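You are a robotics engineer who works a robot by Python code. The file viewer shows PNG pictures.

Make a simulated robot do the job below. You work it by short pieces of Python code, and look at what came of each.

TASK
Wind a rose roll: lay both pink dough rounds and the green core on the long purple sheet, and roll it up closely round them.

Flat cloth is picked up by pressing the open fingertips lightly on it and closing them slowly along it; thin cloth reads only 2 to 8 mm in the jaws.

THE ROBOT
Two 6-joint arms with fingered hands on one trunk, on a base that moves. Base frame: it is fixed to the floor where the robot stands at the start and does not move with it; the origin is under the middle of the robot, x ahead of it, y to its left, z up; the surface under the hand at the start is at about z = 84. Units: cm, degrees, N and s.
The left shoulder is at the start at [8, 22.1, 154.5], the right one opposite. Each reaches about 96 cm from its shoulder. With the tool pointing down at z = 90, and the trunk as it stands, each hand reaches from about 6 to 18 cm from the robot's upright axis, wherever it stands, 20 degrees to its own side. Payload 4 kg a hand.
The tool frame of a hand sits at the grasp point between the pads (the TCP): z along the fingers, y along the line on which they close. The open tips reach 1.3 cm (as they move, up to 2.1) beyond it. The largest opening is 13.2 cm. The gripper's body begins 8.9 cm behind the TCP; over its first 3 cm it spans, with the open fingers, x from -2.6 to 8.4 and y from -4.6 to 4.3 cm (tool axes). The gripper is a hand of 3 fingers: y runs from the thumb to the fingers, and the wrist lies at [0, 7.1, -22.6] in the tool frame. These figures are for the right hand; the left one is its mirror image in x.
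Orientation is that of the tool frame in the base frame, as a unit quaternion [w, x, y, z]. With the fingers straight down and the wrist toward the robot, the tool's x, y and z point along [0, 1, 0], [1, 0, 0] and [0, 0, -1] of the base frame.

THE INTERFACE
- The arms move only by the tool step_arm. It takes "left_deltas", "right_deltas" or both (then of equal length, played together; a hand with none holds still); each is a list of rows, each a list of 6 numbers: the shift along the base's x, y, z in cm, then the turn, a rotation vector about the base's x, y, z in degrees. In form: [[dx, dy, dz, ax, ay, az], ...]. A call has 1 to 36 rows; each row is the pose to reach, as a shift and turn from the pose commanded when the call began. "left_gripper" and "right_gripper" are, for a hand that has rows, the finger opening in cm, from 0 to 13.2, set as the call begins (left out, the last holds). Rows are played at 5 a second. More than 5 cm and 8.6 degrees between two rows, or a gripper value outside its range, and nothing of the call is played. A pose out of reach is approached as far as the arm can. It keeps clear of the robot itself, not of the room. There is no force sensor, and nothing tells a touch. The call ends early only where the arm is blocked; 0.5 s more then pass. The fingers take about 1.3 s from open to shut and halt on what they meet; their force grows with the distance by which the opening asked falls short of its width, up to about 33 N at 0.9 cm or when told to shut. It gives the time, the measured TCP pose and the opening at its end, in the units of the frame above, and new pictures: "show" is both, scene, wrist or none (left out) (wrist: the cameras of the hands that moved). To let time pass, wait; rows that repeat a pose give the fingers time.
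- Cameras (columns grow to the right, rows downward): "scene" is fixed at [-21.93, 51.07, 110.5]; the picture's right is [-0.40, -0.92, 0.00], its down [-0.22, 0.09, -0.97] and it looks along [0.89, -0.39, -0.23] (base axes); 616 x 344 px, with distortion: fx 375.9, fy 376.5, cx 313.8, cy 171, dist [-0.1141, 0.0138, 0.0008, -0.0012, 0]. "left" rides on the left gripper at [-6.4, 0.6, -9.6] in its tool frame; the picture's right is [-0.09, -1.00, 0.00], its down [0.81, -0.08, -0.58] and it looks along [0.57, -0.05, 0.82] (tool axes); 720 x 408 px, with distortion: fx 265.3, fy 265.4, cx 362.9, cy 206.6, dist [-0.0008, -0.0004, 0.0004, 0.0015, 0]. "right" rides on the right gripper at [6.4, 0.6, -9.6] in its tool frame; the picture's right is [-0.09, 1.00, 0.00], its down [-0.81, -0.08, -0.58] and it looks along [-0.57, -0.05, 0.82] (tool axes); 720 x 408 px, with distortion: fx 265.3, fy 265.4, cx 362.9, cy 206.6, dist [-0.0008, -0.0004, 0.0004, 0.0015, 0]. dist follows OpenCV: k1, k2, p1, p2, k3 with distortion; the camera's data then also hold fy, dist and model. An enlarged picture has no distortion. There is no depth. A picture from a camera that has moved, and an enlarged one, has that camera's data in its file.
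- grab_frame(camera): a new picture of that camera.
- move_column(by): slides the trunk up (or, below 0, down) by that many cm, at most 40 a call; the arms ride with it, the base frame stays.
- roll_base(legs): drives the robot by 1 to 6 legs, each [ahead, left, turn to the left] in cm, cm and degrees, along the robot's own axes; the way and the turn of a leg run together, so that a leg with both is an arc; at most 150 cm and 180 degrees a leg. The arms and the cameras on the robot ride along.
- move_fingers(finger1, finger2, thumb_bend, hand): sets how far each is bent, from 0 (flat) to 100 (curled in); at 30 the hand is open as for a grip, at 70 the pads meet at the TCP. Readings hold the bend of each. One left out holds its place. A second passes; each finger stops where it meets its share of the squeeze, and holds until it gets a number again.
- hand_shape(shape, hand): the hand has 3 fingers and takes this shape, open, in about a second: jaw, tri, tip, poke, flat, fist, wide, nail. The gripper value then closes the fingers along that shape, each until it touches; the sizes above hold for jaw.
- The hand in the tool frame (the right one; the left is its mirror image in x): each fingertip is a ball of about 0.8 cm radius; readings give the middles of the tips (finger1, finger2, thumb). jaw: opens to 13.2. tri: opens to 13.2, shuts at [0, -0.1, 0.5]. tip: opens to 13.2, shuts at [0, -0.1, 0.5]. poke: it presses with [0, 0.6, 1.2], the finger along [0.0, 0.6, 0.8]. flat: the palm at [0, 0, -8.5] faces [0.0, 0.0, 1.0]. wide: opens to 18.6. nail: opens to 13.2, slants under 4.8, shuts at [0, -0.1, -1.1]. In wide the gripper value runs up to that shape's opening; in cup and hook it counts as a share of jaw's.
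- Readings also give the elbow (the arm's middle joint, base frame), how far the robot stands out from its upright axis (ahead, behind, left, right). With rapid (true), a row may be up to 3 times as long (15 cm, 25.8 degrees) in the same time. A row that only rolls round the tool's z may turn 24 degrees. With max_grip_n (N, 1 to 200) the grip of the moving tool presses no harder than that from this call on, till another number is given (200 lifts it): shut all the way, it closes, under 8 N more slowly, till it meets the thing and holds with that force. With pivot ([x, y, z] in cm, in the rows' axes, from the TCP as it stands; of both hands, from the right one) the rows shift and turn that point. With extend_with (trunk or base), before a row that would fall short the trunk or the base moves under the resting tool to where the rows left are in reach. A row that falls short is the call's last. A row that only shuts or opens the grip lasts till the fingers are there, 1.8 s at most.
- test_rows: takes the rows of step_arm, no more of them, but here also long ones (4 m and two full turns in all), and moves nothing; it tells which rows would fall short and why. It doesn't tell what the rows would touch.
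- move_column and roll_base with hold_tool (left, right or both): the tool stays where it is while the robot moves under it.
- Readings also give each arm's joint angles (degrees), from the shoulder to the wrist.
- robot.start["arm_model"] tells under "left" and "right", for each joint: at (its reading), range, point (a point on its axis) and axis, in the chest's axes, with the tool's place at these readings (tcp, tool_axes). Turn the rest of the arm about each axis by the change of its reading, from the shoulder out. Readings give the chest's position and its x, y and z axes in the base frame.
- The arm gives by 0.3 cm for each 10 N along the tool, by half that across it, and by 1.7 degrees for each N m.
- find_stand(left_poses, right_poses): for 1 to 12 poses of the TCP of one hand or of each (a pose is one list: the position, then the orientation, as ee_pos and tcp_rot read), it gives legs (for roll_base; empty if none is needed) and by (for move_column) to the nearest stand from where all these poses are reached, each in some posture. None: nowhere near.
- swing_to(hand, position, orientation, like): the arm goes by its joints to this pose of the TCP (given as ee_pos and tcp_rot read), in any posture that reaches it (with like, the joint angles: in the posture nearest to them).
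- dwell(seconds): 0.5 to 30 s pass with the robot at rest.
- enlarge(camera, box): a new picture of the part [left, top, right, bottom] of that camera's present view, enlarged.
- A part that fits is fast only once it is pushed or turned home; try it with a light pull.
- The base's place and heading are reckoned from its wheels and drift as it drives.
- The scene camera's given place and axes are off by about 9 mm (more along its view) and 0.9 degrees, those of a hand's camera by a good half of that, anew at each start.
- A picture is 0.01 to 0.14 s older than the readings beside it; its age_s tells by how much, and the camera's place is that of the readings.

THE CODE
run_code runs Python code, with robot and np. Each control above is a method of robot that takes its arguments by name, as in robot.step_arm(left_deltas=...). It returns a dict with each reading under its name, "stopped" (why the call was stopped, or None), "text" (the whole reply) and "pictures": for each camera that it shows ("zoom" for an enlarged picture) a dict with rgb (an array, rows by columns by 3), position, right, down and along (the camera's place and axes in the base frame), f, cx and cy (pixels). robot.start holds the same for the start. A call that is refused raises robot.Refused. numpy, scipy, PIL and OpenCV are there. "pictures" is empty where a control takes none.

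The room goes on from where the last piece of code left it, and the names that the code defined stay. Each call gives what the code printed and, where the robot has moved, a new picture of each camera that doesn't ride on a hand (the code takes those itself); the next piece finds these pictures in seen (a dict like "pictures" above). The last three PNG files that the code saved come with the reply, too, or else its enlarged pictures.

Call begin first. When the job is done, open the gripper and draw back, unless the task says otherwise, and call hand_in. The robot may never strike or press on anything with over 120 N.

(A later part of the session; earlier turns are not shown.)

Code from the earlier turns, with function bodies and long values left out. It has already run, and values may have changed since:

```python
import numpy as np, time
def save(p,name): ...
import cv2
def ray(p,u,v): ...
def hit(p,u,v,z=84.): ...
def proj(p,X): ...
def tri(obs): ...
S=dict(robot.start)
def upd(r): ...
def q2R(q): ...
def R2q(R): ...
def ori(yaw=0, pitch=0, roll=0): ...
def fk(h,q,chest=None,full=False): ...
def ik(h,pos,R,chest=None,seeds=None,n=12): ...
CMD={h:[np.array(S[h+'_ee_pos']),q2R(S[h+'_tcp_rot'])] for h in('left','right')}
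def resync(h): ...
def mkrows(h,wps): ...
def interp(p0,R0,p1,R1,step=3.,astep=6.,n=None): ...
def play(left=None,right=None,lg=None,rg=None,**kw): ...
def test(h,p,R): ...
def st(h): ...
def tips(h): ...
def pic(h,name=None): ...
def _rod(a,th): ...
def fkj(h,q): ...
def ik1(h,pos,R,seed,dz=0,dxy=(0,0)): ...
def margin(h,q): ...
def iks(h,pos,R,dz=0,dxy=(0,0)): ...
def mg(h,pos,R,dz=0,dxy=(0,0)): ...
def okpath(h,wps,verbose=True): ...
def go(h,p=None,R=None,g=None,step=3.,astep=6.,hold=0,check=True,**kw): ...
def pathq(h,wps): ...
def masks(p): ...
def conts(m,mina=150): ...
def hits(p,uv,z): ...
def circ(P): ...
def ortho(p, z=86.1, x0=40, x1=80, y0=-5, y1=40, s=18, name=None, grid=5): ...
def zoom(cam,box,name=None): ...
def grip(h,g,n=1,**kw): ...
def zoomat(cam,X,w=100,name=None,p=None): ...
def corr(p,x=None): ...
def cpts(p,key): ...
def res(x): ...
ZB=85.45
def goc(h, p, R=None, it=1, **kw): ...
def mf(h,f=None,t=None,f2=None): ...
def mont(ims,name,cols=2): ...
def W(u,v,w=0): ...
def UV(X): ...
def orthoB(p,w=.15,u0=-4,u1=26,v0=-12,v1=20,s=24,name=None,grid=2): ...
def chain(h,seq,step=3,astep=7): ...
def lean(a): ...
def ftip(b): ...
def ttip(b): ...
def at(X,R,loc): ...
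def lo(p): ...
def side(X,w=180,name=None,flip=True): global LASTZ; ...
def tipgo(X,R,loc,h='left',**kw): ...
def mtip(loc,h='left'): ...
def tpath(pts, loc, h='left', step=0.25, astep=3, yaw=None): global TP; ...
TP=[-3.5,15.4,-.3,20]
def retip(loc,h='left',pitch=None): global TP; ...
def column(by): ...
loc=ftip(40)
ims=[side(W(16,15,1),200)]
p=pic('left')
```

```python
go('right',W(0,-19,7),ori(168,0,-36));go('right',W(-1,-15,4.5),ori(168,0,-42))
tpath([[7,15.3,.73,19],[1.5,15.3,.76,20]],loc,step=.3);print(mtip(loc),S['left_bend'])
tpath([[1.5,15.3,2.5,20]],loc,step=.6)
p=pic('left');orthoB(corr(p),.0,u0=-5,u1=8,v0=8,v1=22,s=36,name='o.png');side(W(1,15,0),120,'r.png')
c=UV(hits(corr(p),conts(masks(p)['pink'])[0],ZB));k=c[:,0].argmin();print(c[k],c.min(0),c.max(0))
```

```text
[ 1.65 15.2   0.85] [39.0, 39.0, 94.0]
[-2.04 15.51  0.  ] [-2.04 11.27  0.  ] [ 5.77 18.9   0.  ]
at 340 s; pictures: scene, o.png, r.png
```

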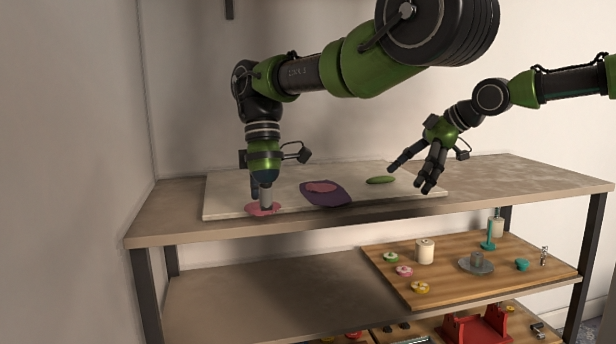

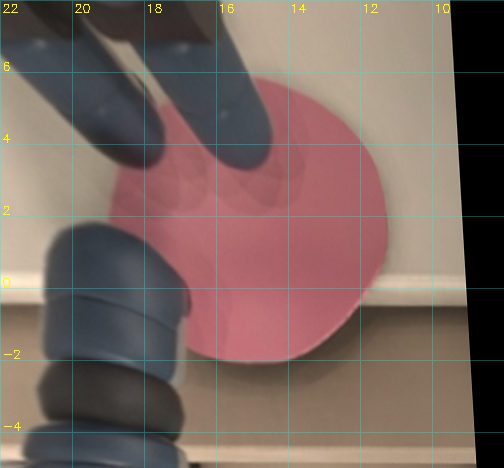

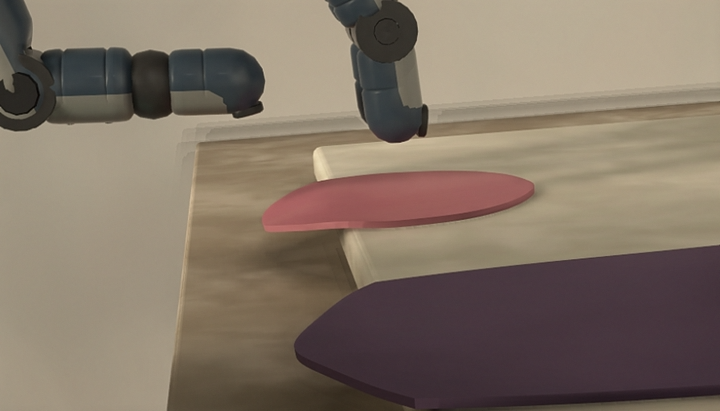

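```python
tpath([[1.5,15.3,5,22]],loc,step=1);mf('left',40,44);tl=ttip(44);retip(tl)
vv=15.15
tpath([[-3.2,vv,2.5,20],[-3.2,vv,.4,19]],tl,step=.9);tpath([[-3.15,vv,-.36,18]],tl,step=.2);print(mtip(tl))
ims=[side(W(-1,15,0),90)]
for q in ([-2.75,vv,-.3,21],[-2.45,vv,-.15,36],[-2.1,vv,-.05,50]):
    tpath([q],tl);print(mtip(tl));ims.append(side(W(-1,15,0),90))
mont(ims,'r.png',2)
```

```text
[-3.17 15.15 -0.38]
[-2.75 15.17 -0.29]
[-2.36 15.17 -0.09]
[-2.   14.94 -0.03]
at 351 s; pictures: scene, r.png
```

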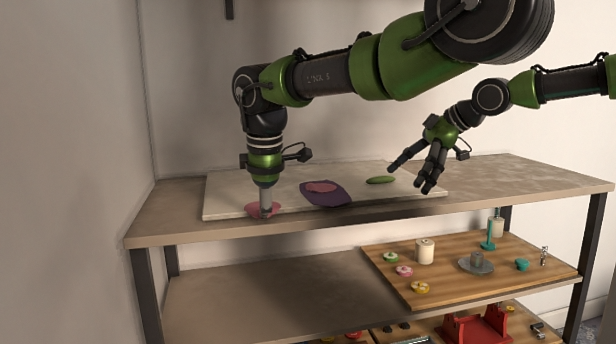

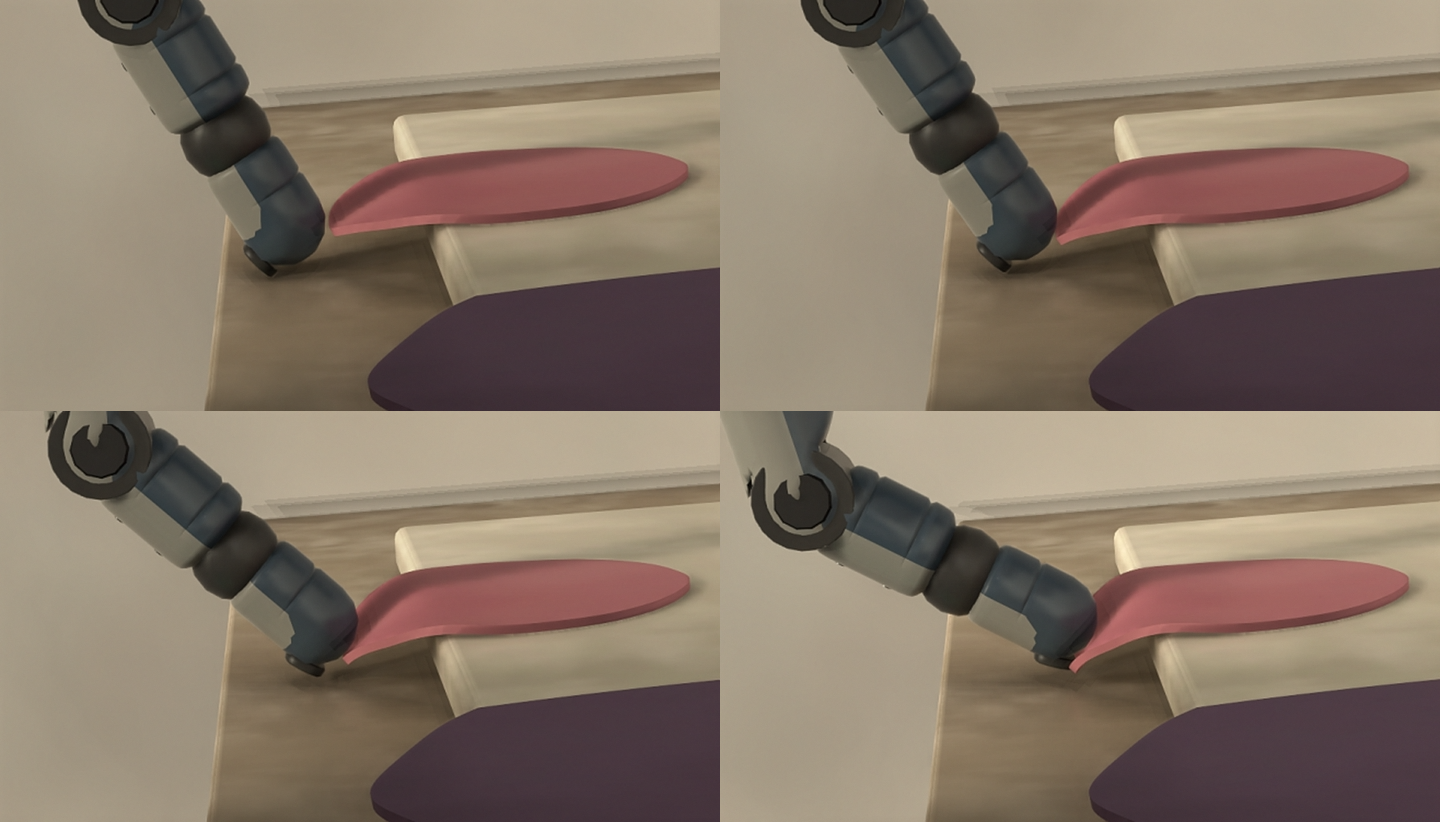

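```python
tpath([[-2.6,vv,-.1,45],[-3.3,vv,-.2,30],[-3.3,vv,-.38,16]],tl,step=.25);print(mtip(tl),S['left_joint angles'])
side(W(-1,15,0),70,'r.png');zr=LASTZ;zl=zoom('left',[380,90,620,290],'l.png');zl['cam']='left';zoom('scene',[235,195,295,229],'z.png')
print(proj(zr,tips('left')[2]),zr['f'],zr['position'],UV(zr['position']))
```

```text
[-3.14 15.06 -0.41] [13.1, 7.2, 0.0, 76.8, -9.7, -106.0, -24.3]
[[497.38 163.88]] 2726.9 [37.24 -8.18 93.23] [ -2.35 -26.26   7.78]
at 354 s; pictures: scene, r.png, l.png, z.png
```

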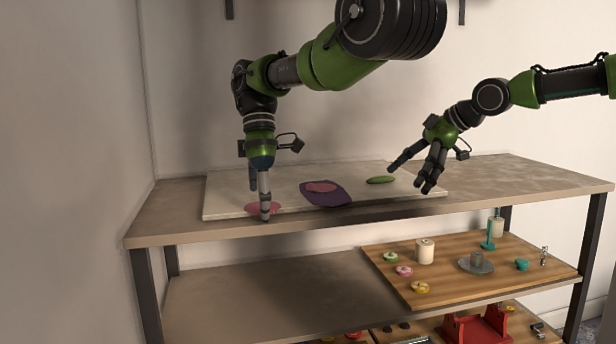

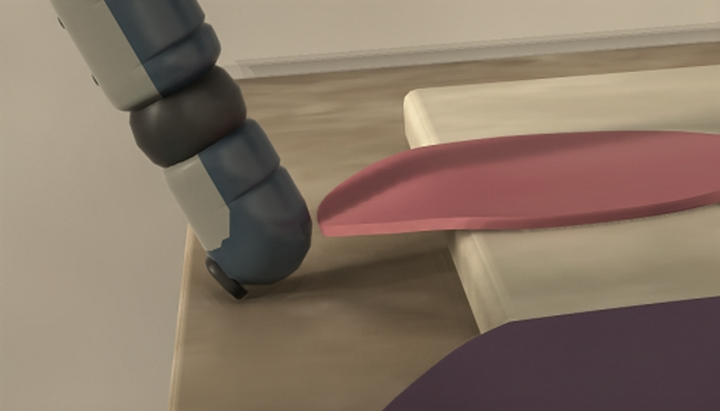

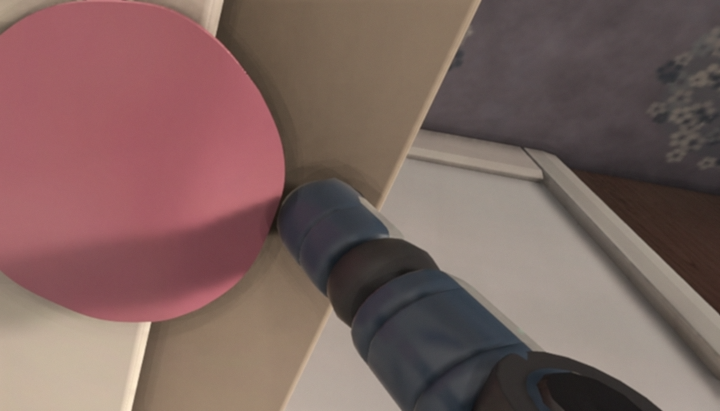

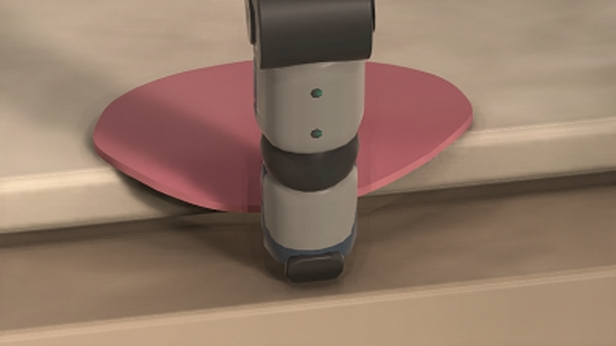

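```python
tpath([[-3.5,vv,.3,18]],tl,step=.4);tpath([[-3.5,vv,2.5,18]],tl,step=.8)
mf('left',30,31);tl=ttip(31);retip(tl);print(TP,S['left_fingertips'])
tpath([[-3.35,vv,2.5,18]],tl,step=.8);tpath([[-3.35,vv,.3,18]],tl,step=.6)
for w in (-.2,-.4,-.52,-.64):
    tpath([[-3.35,vv,w,18]],tl);print(w,mtip(tl),UV(tips('left'))[2],S['left_bend'])
side(W(-1,15,0),70,'r.png')
```

```text
[-5.51 15.15  1.85 18.  ] [[-1.19, 7.41, 0.63], [1.28, 7.43, 0.55], [0.0, -7.26, 0.41]]
-0.2 [-3.29 15.1  -0.3 ] [-3.21 15.1  -0.28] [30.0, 30.0, 31.0]
-0.4 [-3.31 15.07 -0.48] [-3.23 15.07 -0.46] [30.0, 30.0, 31.0]
-0.52 [-3.28 15.13 -0.61] [-3.2  15.13 -0.59] [30.0, 30.0, 31.0]
-0.64 [-3.3  15.16 -0.67] [-3.31 15.15 -0.65] [30.0, 30.0, 32.0]
at 362 s; pictures: scene, r.png
```

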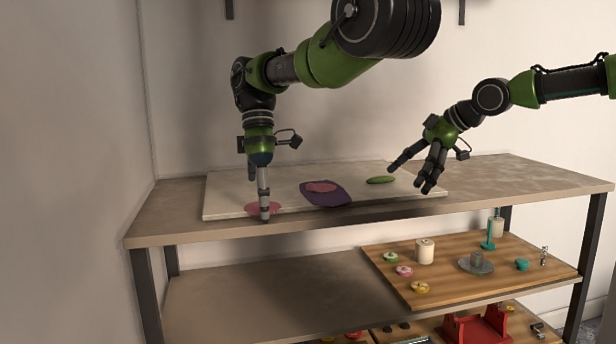

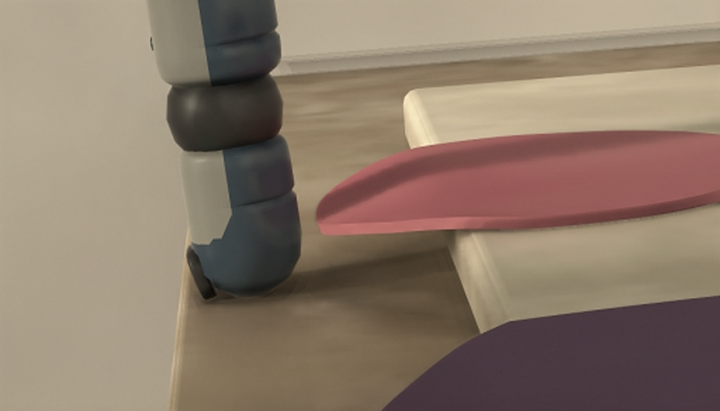

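```python
ims=[]
for q in ([-3.0,vv,-.55,20],[-2.85,vv,-.47,32],[-2.65,vv,-.35,44],[-2.4,vv,-.22,55]):
    tpath([q],tl,astep=2.5);print(mtip(tl));ims.append(side(W(-1,15,0),70))
mont(ims,'r.png',2)
```

```text
[-2.93 15.07 -0.36]
[-2.8  15.07 -0.48]
[-2.64 15.04 -0.45]
[-2.36 15.06 -0.33]
at 368 s; pictures: scene, r.png
```

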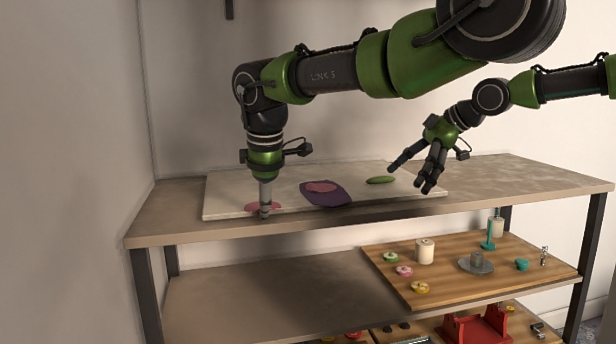

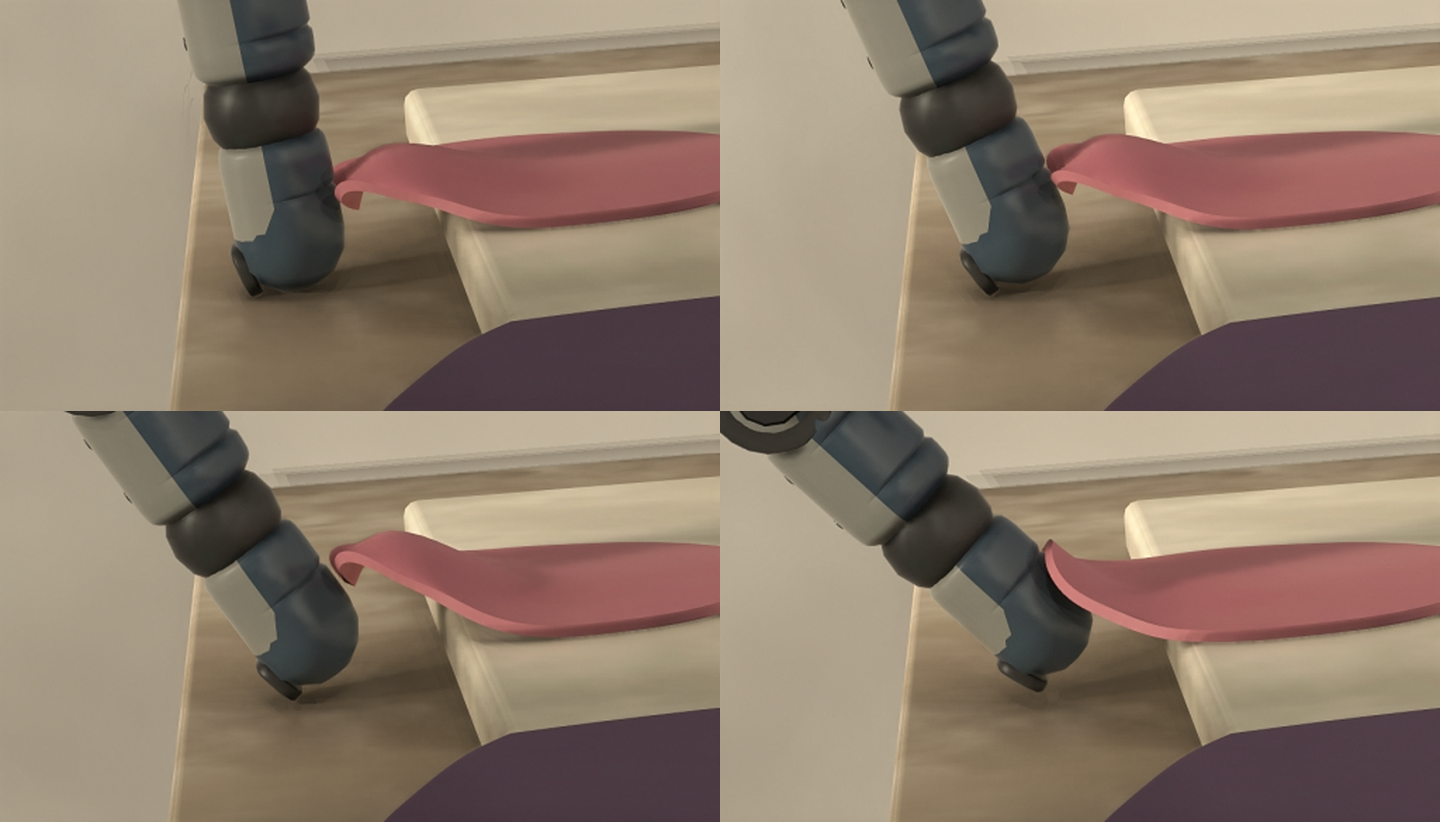

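```python
tpath([[-1.75,vv,-.15,55]],tl);ims=[side(W(0,15,1.5),120)]
for b in (34,37,40,43): mf('left',None,b)
print(UV(tips('left'))[2]);ims.append(side(W(0,15,1.5),120))
retip(ttip(43));print(TP)
T0=[-.5,vv,1.5]
for b,pt in ((46,53),(49,52),(52,50),(55,49),(58,48),(61,46),(64,44),(67,43),(69,42)):
    mf('left',None,b);retip(ttip(b));tpath([[T0[0],T0[1],T0[2],pt]],ttip(b))
ims.append(side(W(0,15,1.5),120));mont(ims,'r.png',1)
```

```text
[-0.4  15.08  1.58]
[-0.63 15.15  1.44 55.  ]
at 389 s; pictures: scene, r.png
```

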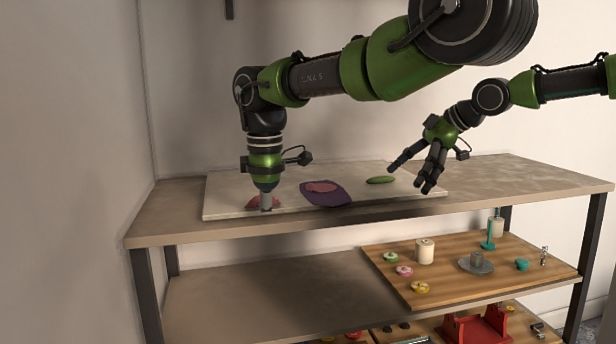

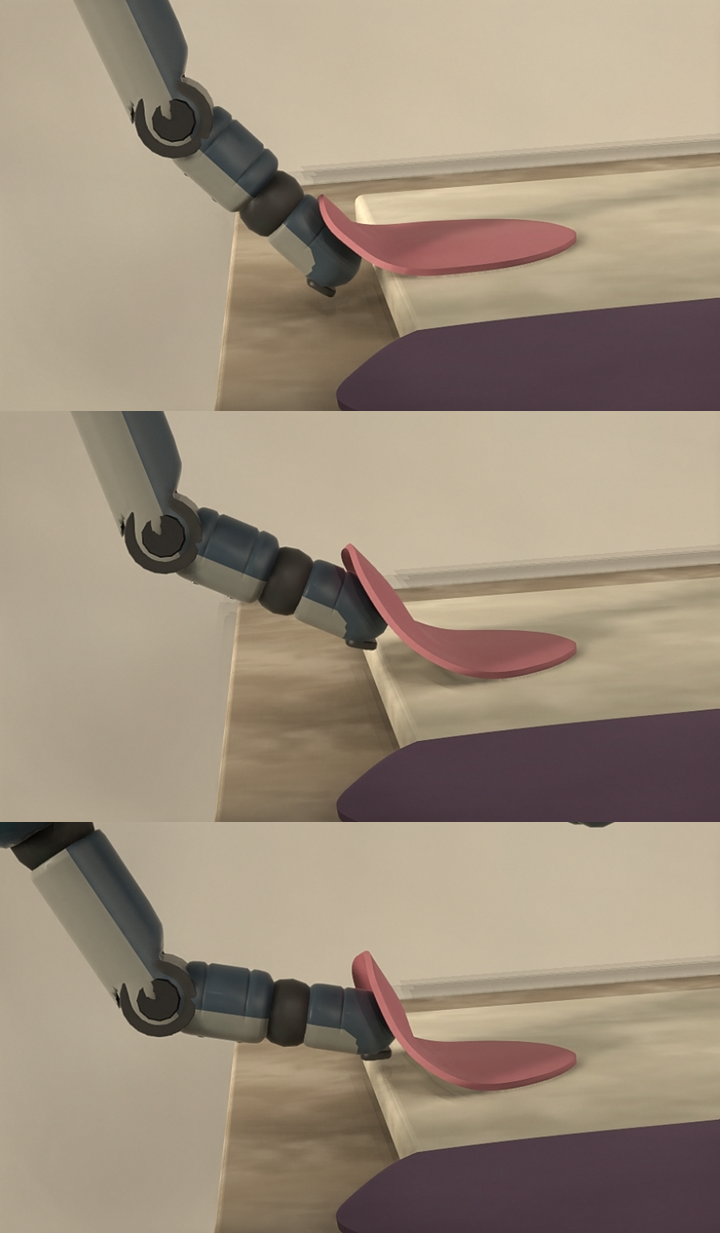

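```python
for b in (55,64,69,72): mf('left',b,None)
mf('left',73,70);print(S['left_bend'],S['left_finger_gap'],S['left_fingertips'])
tl=ttip(70);retip(tl);ims=[side(W(2,15,2),140)]
tpath([[0.4,vv,3.5,45]],tl,step=.4);tpath([[2,vv,7.2,52]],tl,step=.5);ims.append(side(W(3,15,4),160))
mont(ims,'r.png',1);print(S['left_finger_gap']);pic('left','l.png')
```

```text
[72.0, 72.0, 70.0] 0.32 [[-1.23, 0.42, 0.14], [1.13, 0.36, 0.17], [0.01, -0.96, 0.5]]
0.32
at 398 s; pictures: scene, r.png, l.png
```

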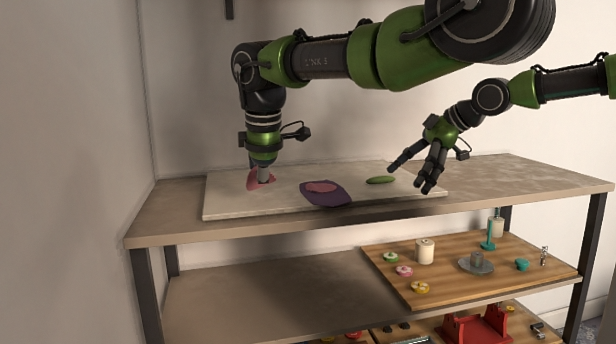

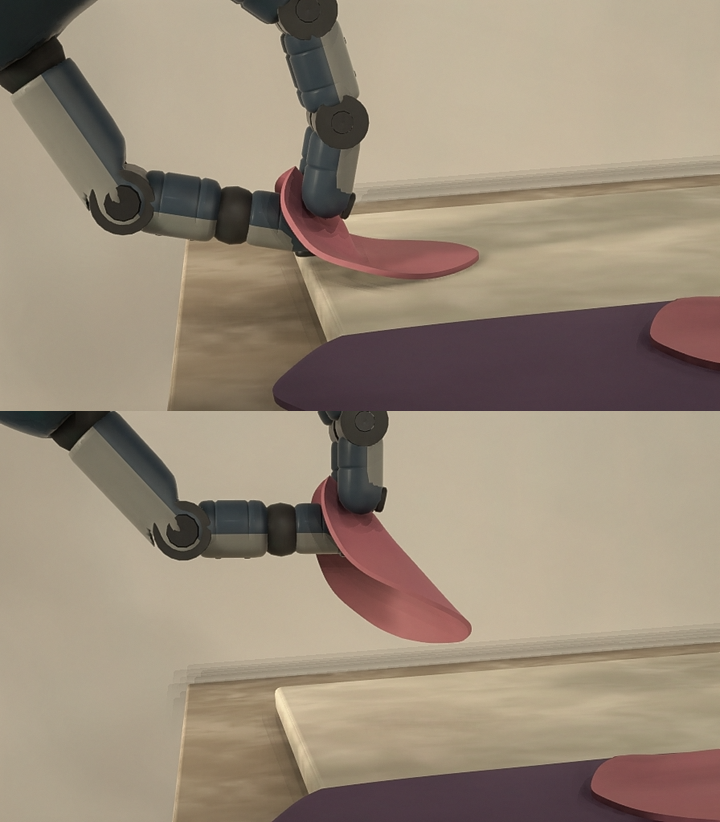

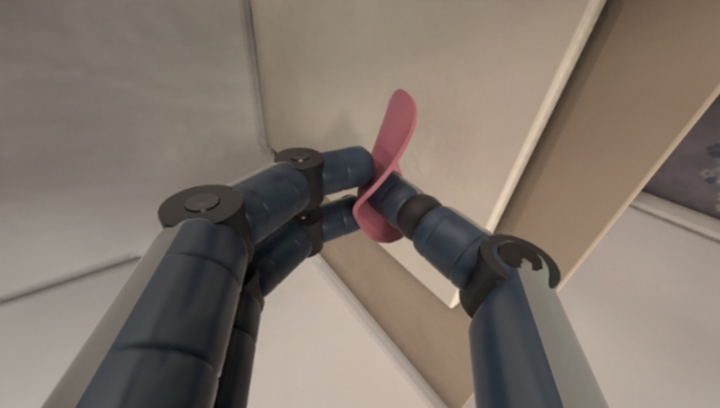

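```python
go('right',W(0,-19,7),ori(168,0,-36));go('right',W(5,-19,7),ori(168,0,-36))
tpath([[4.8,.6,7.2,50]],tl,step=1.2)
tpath([[4.7,.6,5.2,47]],tl,step=.5)
tpath([[4.2,.6,3.6,45],[3.3,.6,1.9,42]],tl,step=.3);print(mtip(tl))
side(W(6,0,1),240,'r.png');p=pic('left');orthoB(corr(p),.3,u0=-3,u1=18,v0=-8,v1=8,s=30,name='o.png');zoom('scene',[285,165,375,215],'z.png')
```

```text
[3.37 0.37 1.79]
at 407 s; pictures: scene, r.png, o.png, z.png
```

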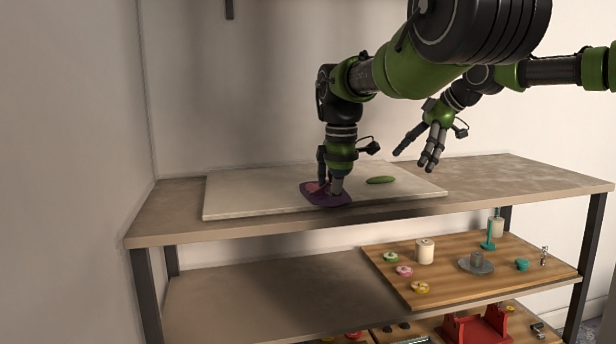

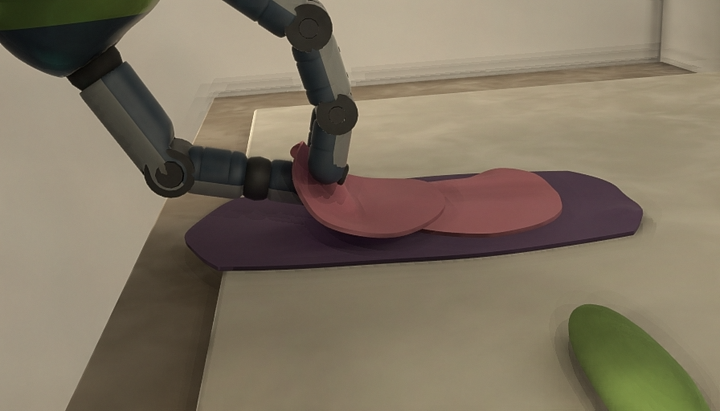

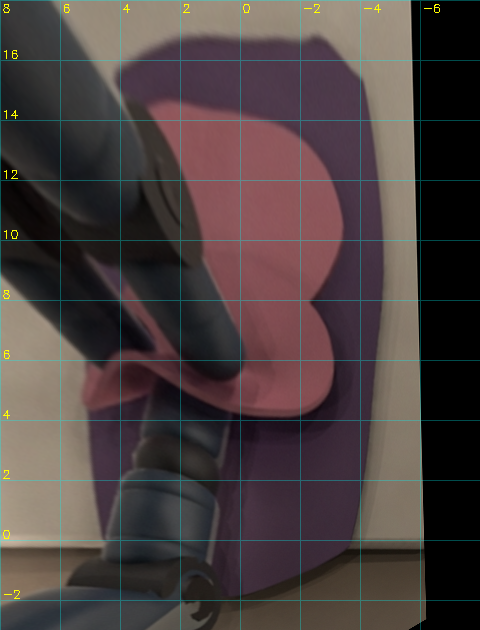

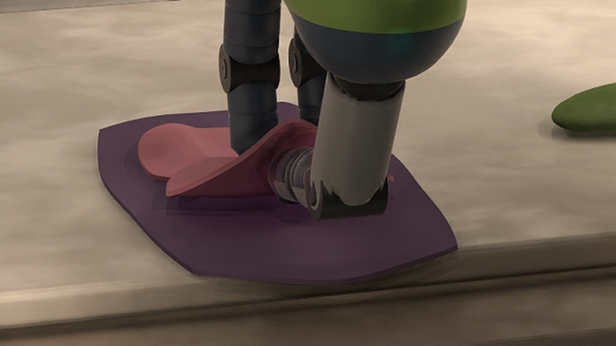

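```python
tpath([[2.75,.6,1.65,42]],tl,step=.25)
mf('left',62,None);mf('left',45,None)
tpath([[1.3,.6,1.55,42],[-.6,.6,1.8,40]],tl,step=.3)
tpath([[-.5,.6,6,38]],tl,step=1);mf('left',30,30)
side(W(6,0,1),240,'r.png')
go('left',W(7,-3,12),lo(33));p=pic('left','l.png');orthoB(corr(p),.3,u0=-3,u1=19,v0=-20,v1=8,s=28,name='o.png')
```

```text
at 418 s; pictures: scene, r.png, l.png, o.png
```

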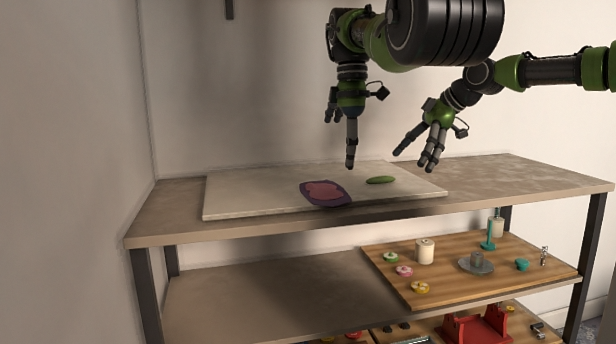

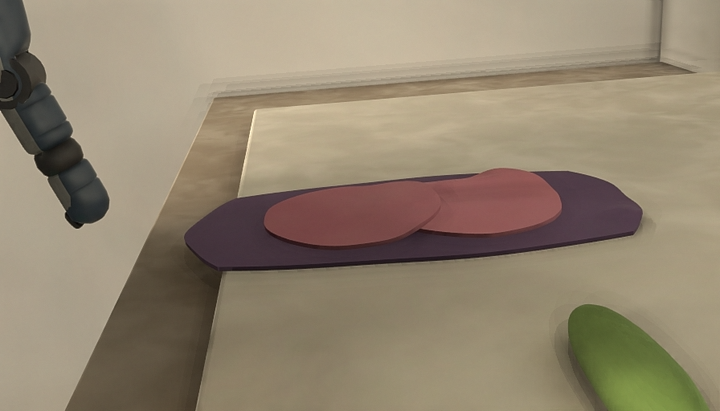

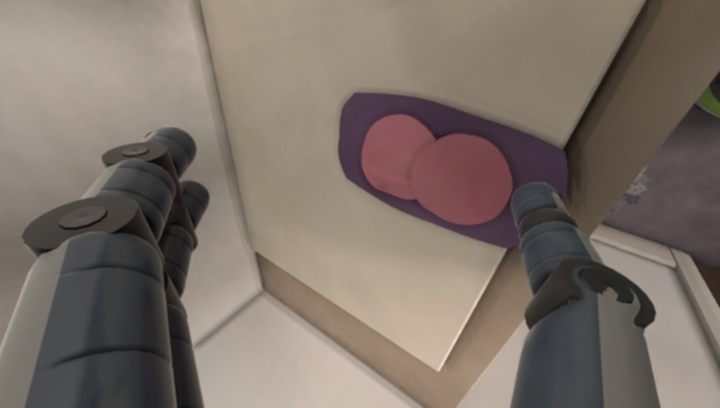

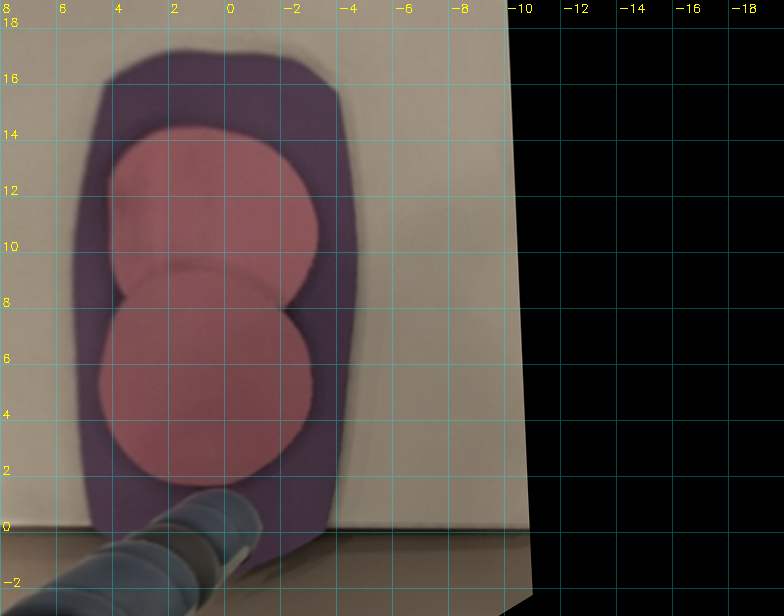

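```python
w=interp(*CMD['right'],W(0,-40,11),ori(150,0,-30));print(pathq('right',w))
go('right',W(0,-40,11),ori(150,0,-30));column(3.5)
go('left',W(10,-20,9),lo(25));p1=pic('left','l.png')
go('left',W(11,-14.7,7),lo(20),g=7);p2=pic('left','l2.png')
for p in (p1,p2):
    c=UV(hits(corr(p),conts(masks(p)['grn'])[0],ZB+1.0));print(cv2.fitEllipse(c[:,:2].astype(np.float32)),c.min(0),c.max(0))
orthoB(corr(p1),1.0,u0=4,u1=18,v0=-22,v1=-8,s=36,name='o.png')
for pit in (5,10,15): print(pit,mg('left',W(10.9,-14.7,1.7),lo(pit)),mg('left',W(3.2,.6,2),lo(pit)),mg('left',W(3.2,.6,5),lo(pit)))
```

```text
[28, 27, 25, 22, 19, 15, 10, 5]
right hand would fall short: row 8 (row 8: the arm would meet the robot's body; short by 2.9 cm and 2.0 degrees; no clear posture reaches the last pose from here; it does with the base 0.0 cm ahead and 10.0 to the left; it does with the tool turned by [-6.0, -11.0, -8.0] degrees about the base axes; with extend_with the robot looks for a place from which the rows are in reach)
right fingertips at the last pose, as now bent (base frame): [[29.8, -19.4, 95.8], [30.8, -17.6, 97.0], [43.2, -25.9, 96.5]]
Traceback (most recent call last):
  File "code58", line 3, in <module>
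    go('right',W(0,-40,11),ori(150,0,-30));column(3.5)
    ~~^^^^^^^^^^^^^^^^^^^^^^^^^^^^^^^^^^^^
  File "code7", line 13, in go
    if check and not okpath(h,w): raise RuntimeError('unreachable')
                                  ^^^^^^^^^^^^^^^^^^^^^^^^^^^^^^^^^
RuntimeError: unreachable
at 418 s; pictures: scene
```

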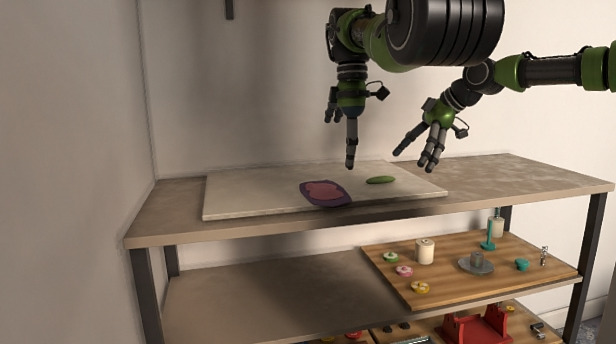

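```python
w=interp(*CMD['right'],W(10,-40,10),ori(150,0,-30));print(pathq('right',w))
go('right',W(10,-40,10),ori(150,0,-30));column(3.5)
go('left',W(10,-20,9),lo(25));p1=pic('left','l.png')
go('left',W(11,-14.7,7),lo(20),g=7);p2=pic('left','l2.png')
for p in (p1,p2):
    c=UV(hits(corr(p),conts(masks(p)['grn'])[0],ZB+1.0));print(cv2.fitEllipse(c[:,:2].astype(np.float32)),c.min(0),c.max(0))
orthoB(corr(p1),1.0,u0=4,u1=18,v0=-22,v1=-8,s=36,name='o.png')
for pit in (5,10,15): print(pit,mg('left',W(10.9,-14.7,1.7),lo(pit)),mg('left',W(3.2,.6,2),lo(pit)),mg('left',W(3.2,.6,5),lo(pit)))
```

```text
[27, 24, 22, 19, 17, 14, 12, 10]
column None [0.25, 0.01, 157.84] [-83.3, 0.7]
left [-0.33 -0.32  0.07] [-0.29 -0.36  0.08]
right [-0.38 -0.21  0.36] [-0.42 -0.18  0.35]
((10.966276168823242, -15.131735801696777), (1.868998646736145, 7.506925582885742), 179.36013793945312) [ 10.  -18.9   1. ] [ 11.95 -11.34   1.  ]
((11.002080917358398, -15.132473945617676), (1.8747916221618652, 7.480794906616211), 179.64382934570312) [ 10.05 -18.89   1.  ] [ 11.98 -11.41   1.  ]
5 None 4 -2
10 19 7 1
15 20 11 5
at 424 s; pictures: scene, l.png, l2.png, o.png
```

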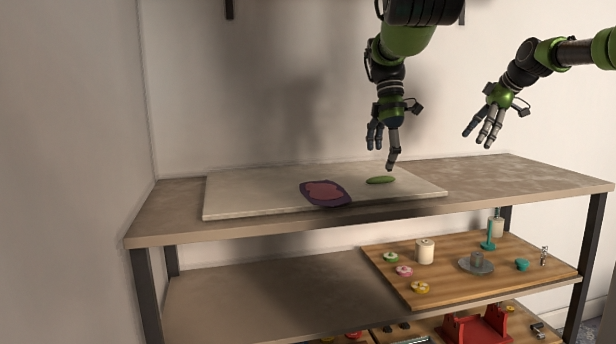

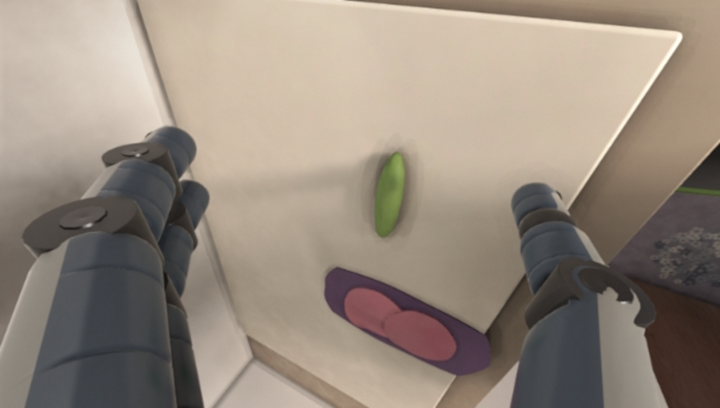

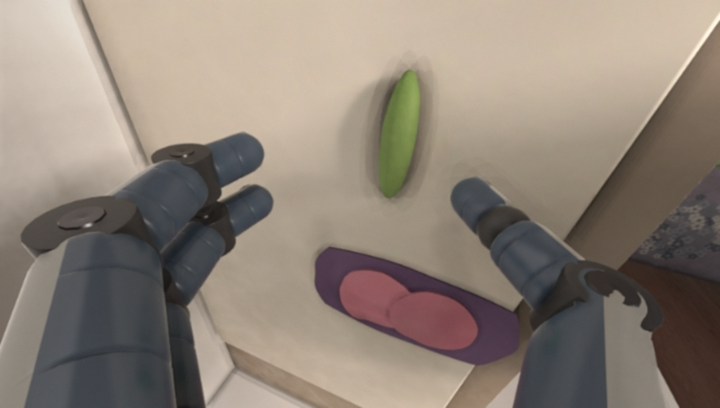

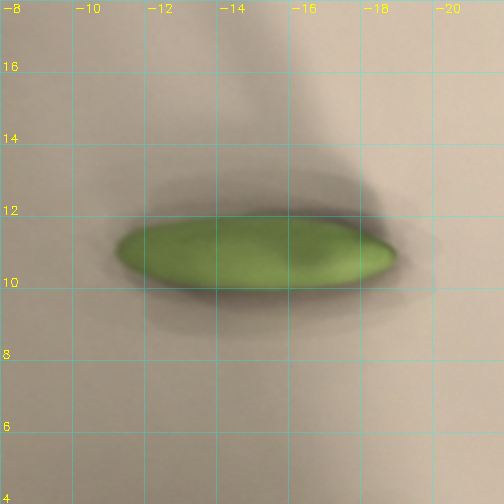

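```python
mid=np.array([0,0,.46]);TP=np.array([0,0,0,20.]);retip(mid)
grip('left',3.6,3)
tpath([[11,-15.1,4,11]],mid,step=1);tpath([[11,-15.1,1.75,11]],mid,step=.5);print(UV(tips('left')))
grip('left',2.6,3);tpath([[11,-15.1,1.42,11]],mid);print(UV(tips('left')))
ims=[zoom('left',[250,90,490,290])['rgb']]
grip('left',1.2,8,max_grip_n=4);print(S['left_finger_gap'],S['left_bend'],UV(tips('left')))
ims.append(zoom('left',[250,90,490,290])['rgb'])
tpath([[11,-15.1,4,14]],mid,step=.6);print(S['left_finger_gap']);ims.append(zoom('left',[250,90,490,290])['rgb'])
mont(ims,'l.png',3);zoom('scene',[340,145,420,195],'z.png')
```

```text
[[ 13.62 -16.49   2.24]
 [ 13.59 -14.05   2.19]
 [  8.46 -15.32   1.31]]
[[ 13.05 -16.53   1.72]
 [ 13.01 -14.04   1.73]
 [  8.81 -15.38   0.93]]
1.03 [66.0, 66.0, 68.0] [[ 12.35 -16.54   1.63]
 [ 12.35 -14.15   1.59]
 [  9.69 -15.37   1.2 ]]
1.05
at 435 s; pictures: scene, z.png
```

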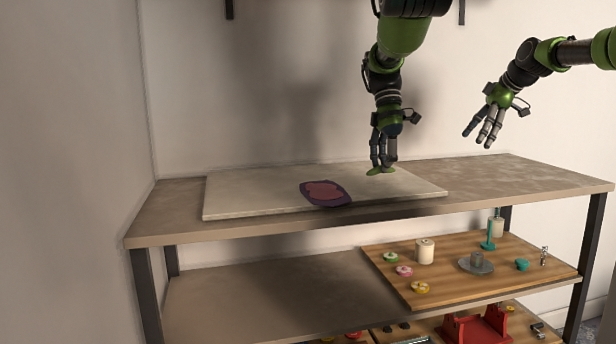

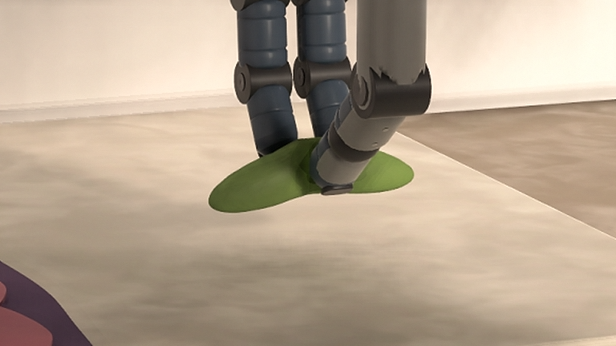

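```python
mf('left',65,66);print(S['left_finger_gap'],S['left_bend'])
ims=[zoom('left',[250,90,490,290])['rgb']]
tpath([[3.3,.6,4,14]],mid,step=1.0);print(S['left_finger_gap'],mtip(mid))
tpath([[3.3,.6,2.6,11]],mid,step=.5);print(S['left_finger_gap'],mtip(mid))
p=pic('left');ims.append(zoom('left',[250,70,490,270])['rgb'])
mont(ims,'l.png',2);zoom('scene',[290,170,370,215],'z.png')
```

```text
1.83 [65.0, 65.0, 66.0]
1.83 [3.47 0.41 4.11]
1.83 [3.34 0.27 2.6 ]
at 442 s; pictures: scene, l.png, z.png
```

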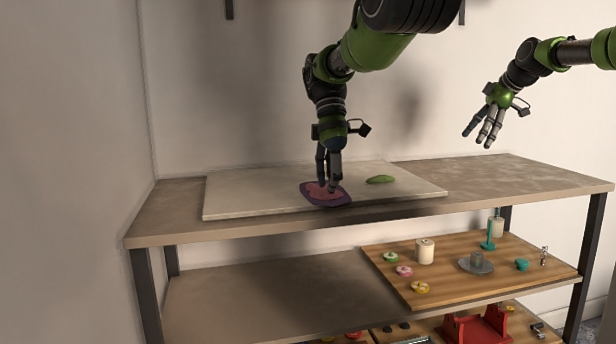

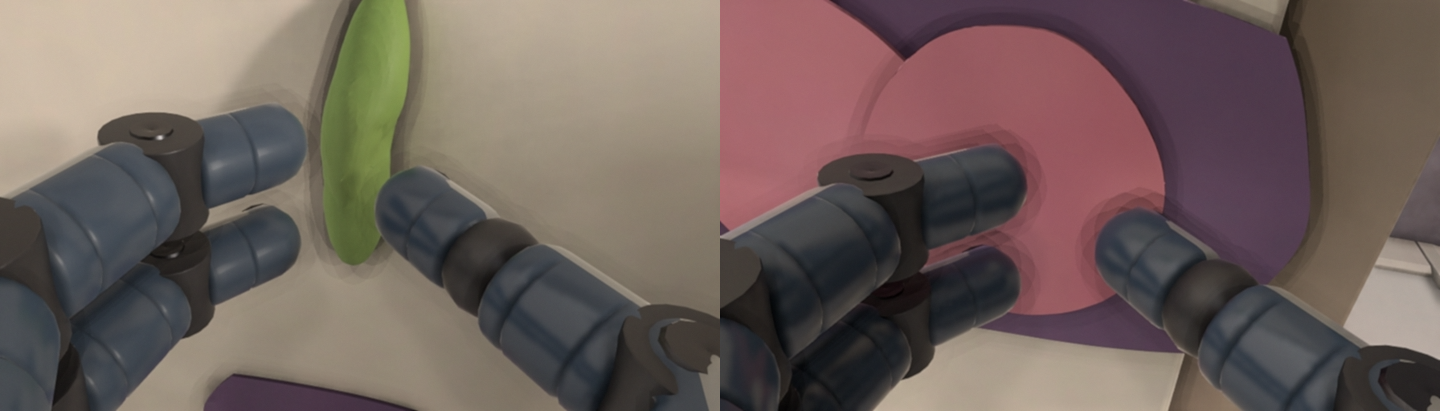

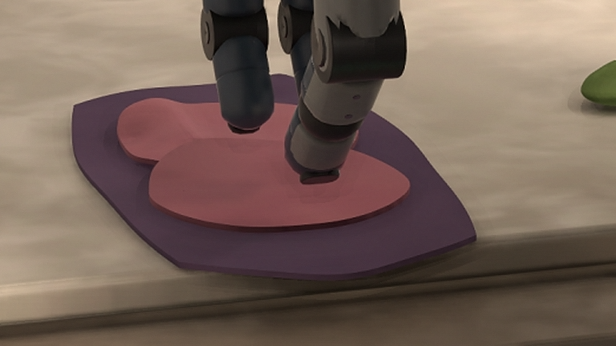

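```python
tpath([[3.3,.6,5,16],[11,-15.1,6,18]],mid,step=1.2);grip('left',6,3)
p=pic('left','l.png');orthoB(corr(p),1.0,u0=4,u1=18,v0=-22,v1=-8,s=36,name='o.png',grid=1);zoom('scene',[352,165,408,195],'z.png')
c=UV(hits(corr(p),conts(masks(p)['grn'])[0],ZB+1.0));print(cv2.fitEllipse(c[:,:2].astype(np.float32)),c.min(0),c.max(0))
```

```text
((11.351062774658203, -15.27558708190918), (1.8250842094421387, 7.683303356170654), 179.36456298828125) [ 10.44 -19.06   1.  ] [ 12.35 -11.52   1.  ]
at 448 s; pictures: scene, l.png, o.png, z.png
```

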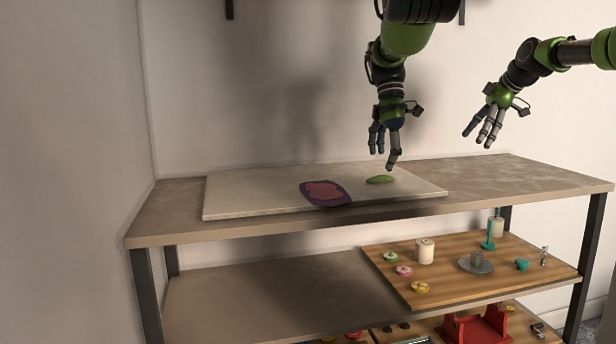

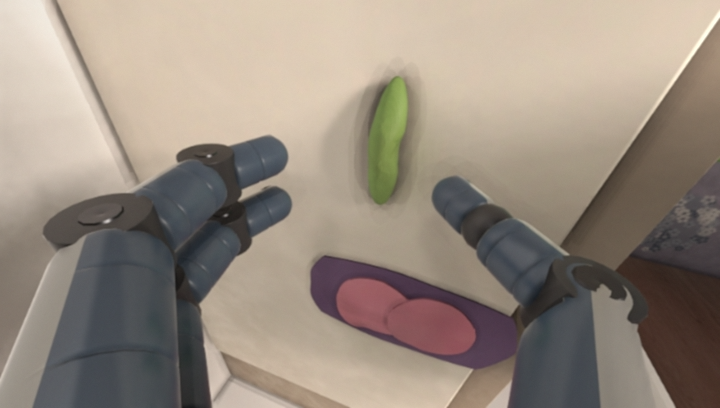

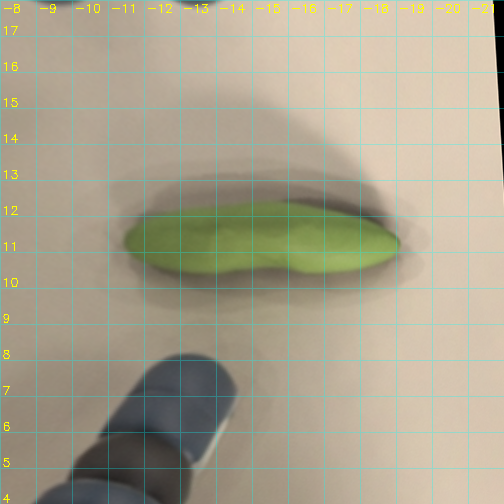

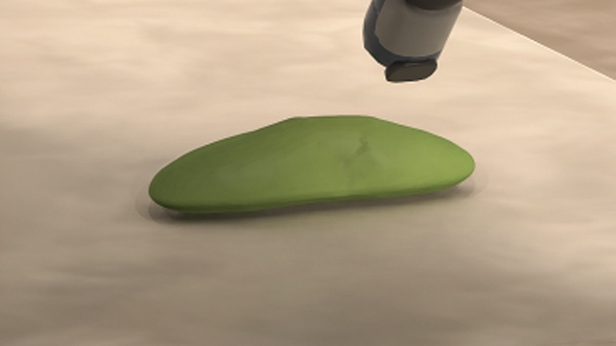

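```python
mf('left',59,59)
tpath([[11.35,-15.1,4,11]],mid,step=1);tpath([[11.35,-15.1,1.75,10]],mid,step=.5)
mf('left',62.5,62.5);tpath([[11.35,-15.1,1.33,9]],mid);print(UV(tips('left')))
mf('left',64.5,64.5);mf('left',66.3,66.3);print(S['left_finger_gap'],S['left_bend'],UV(tips('left')))
ims=[zoom('left',[250,70,490,270])['rgb']]
tpath([[11.35,-15.1,2.5,10]],mid,step=.3);upd(robot.dwell(seconds=1.5));print(S['left_finger_gap']);ims.append(zoom('left',[250,70,490,270])['rgb'])
mont(ims,'l.png',2);zoom('scene',[352,160,408,192],'z.png')
```

```text
[[ 13.63 -16.36   1.56]
 [ 13.59 -14.02   1.55]
 [  9.38 -15.1    0.96]]
1.72 [66.0, 65.0, 66.0] [[ 13.05 -16.4    1.45]
 [ 13.1  -13.98   1.43]
 [ 10.   -15.2    1.1 ]]
1.77
at 459 s; pictures: scene, l.png, z.png
```

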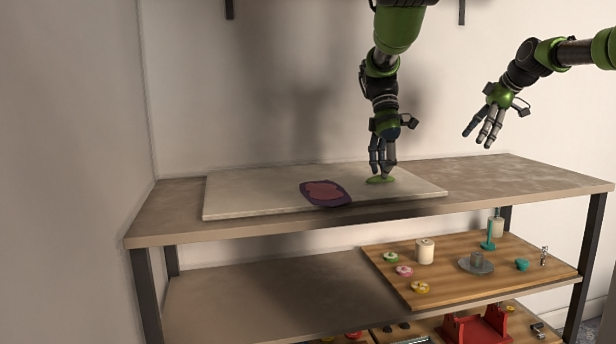

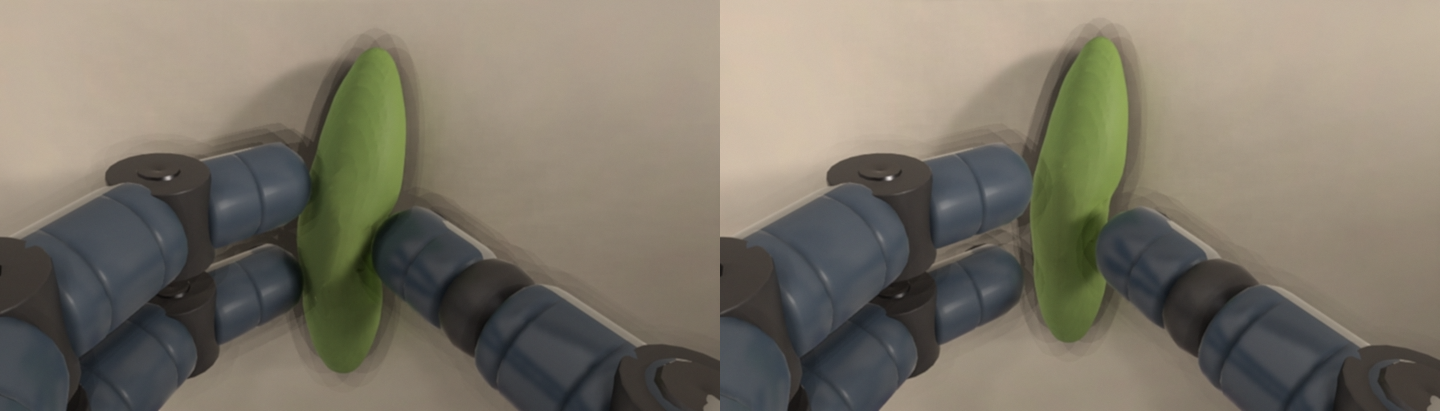

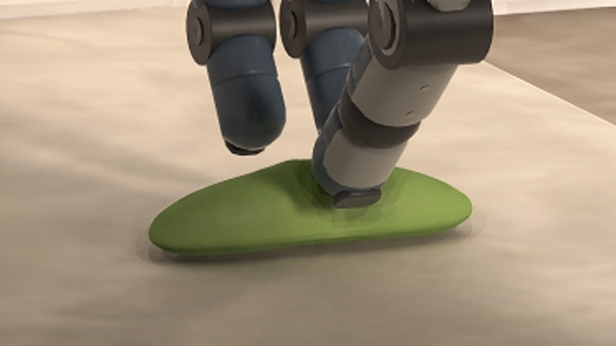

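```python
grip('left',2.7,3);tpath([[11.3,-15.1,1.36,9]],mid,step=.3);print(UV(tips('left')))
grip('left',1.35,8,max_grip_n=4);print(S['left_finger_gap'],S['left_bend'],UV(tips('left')))
ims=[zoom('left',[250,70,490,270])['rgb']]
tpath([[11.3,-15.1,2.5,10]],mid,step=.3);upd(robot.dwell(seconds=1.5));print(S['left_finger_gap']);ims.append(zoom('left',[250,70,490,270])['rgb'])
mont(ims,'l.png',2);zoom('scene',[352,160,408,192],'z.png')
```

```text
[[ 13.54 -16.45   1.68]
 [ 13.55 -14.06   1.69]
 [  9.26 -15.33   1.04]]
0.98 [67.0, 68.0, 67.0] [[ 12.85 -16.49   1.57]
 [ 12.67 -14.1    1.48]
 [ 10.1  -15.27   1.26]]
0.92
at 466 s; pictures: scene, l.png, z.png
```

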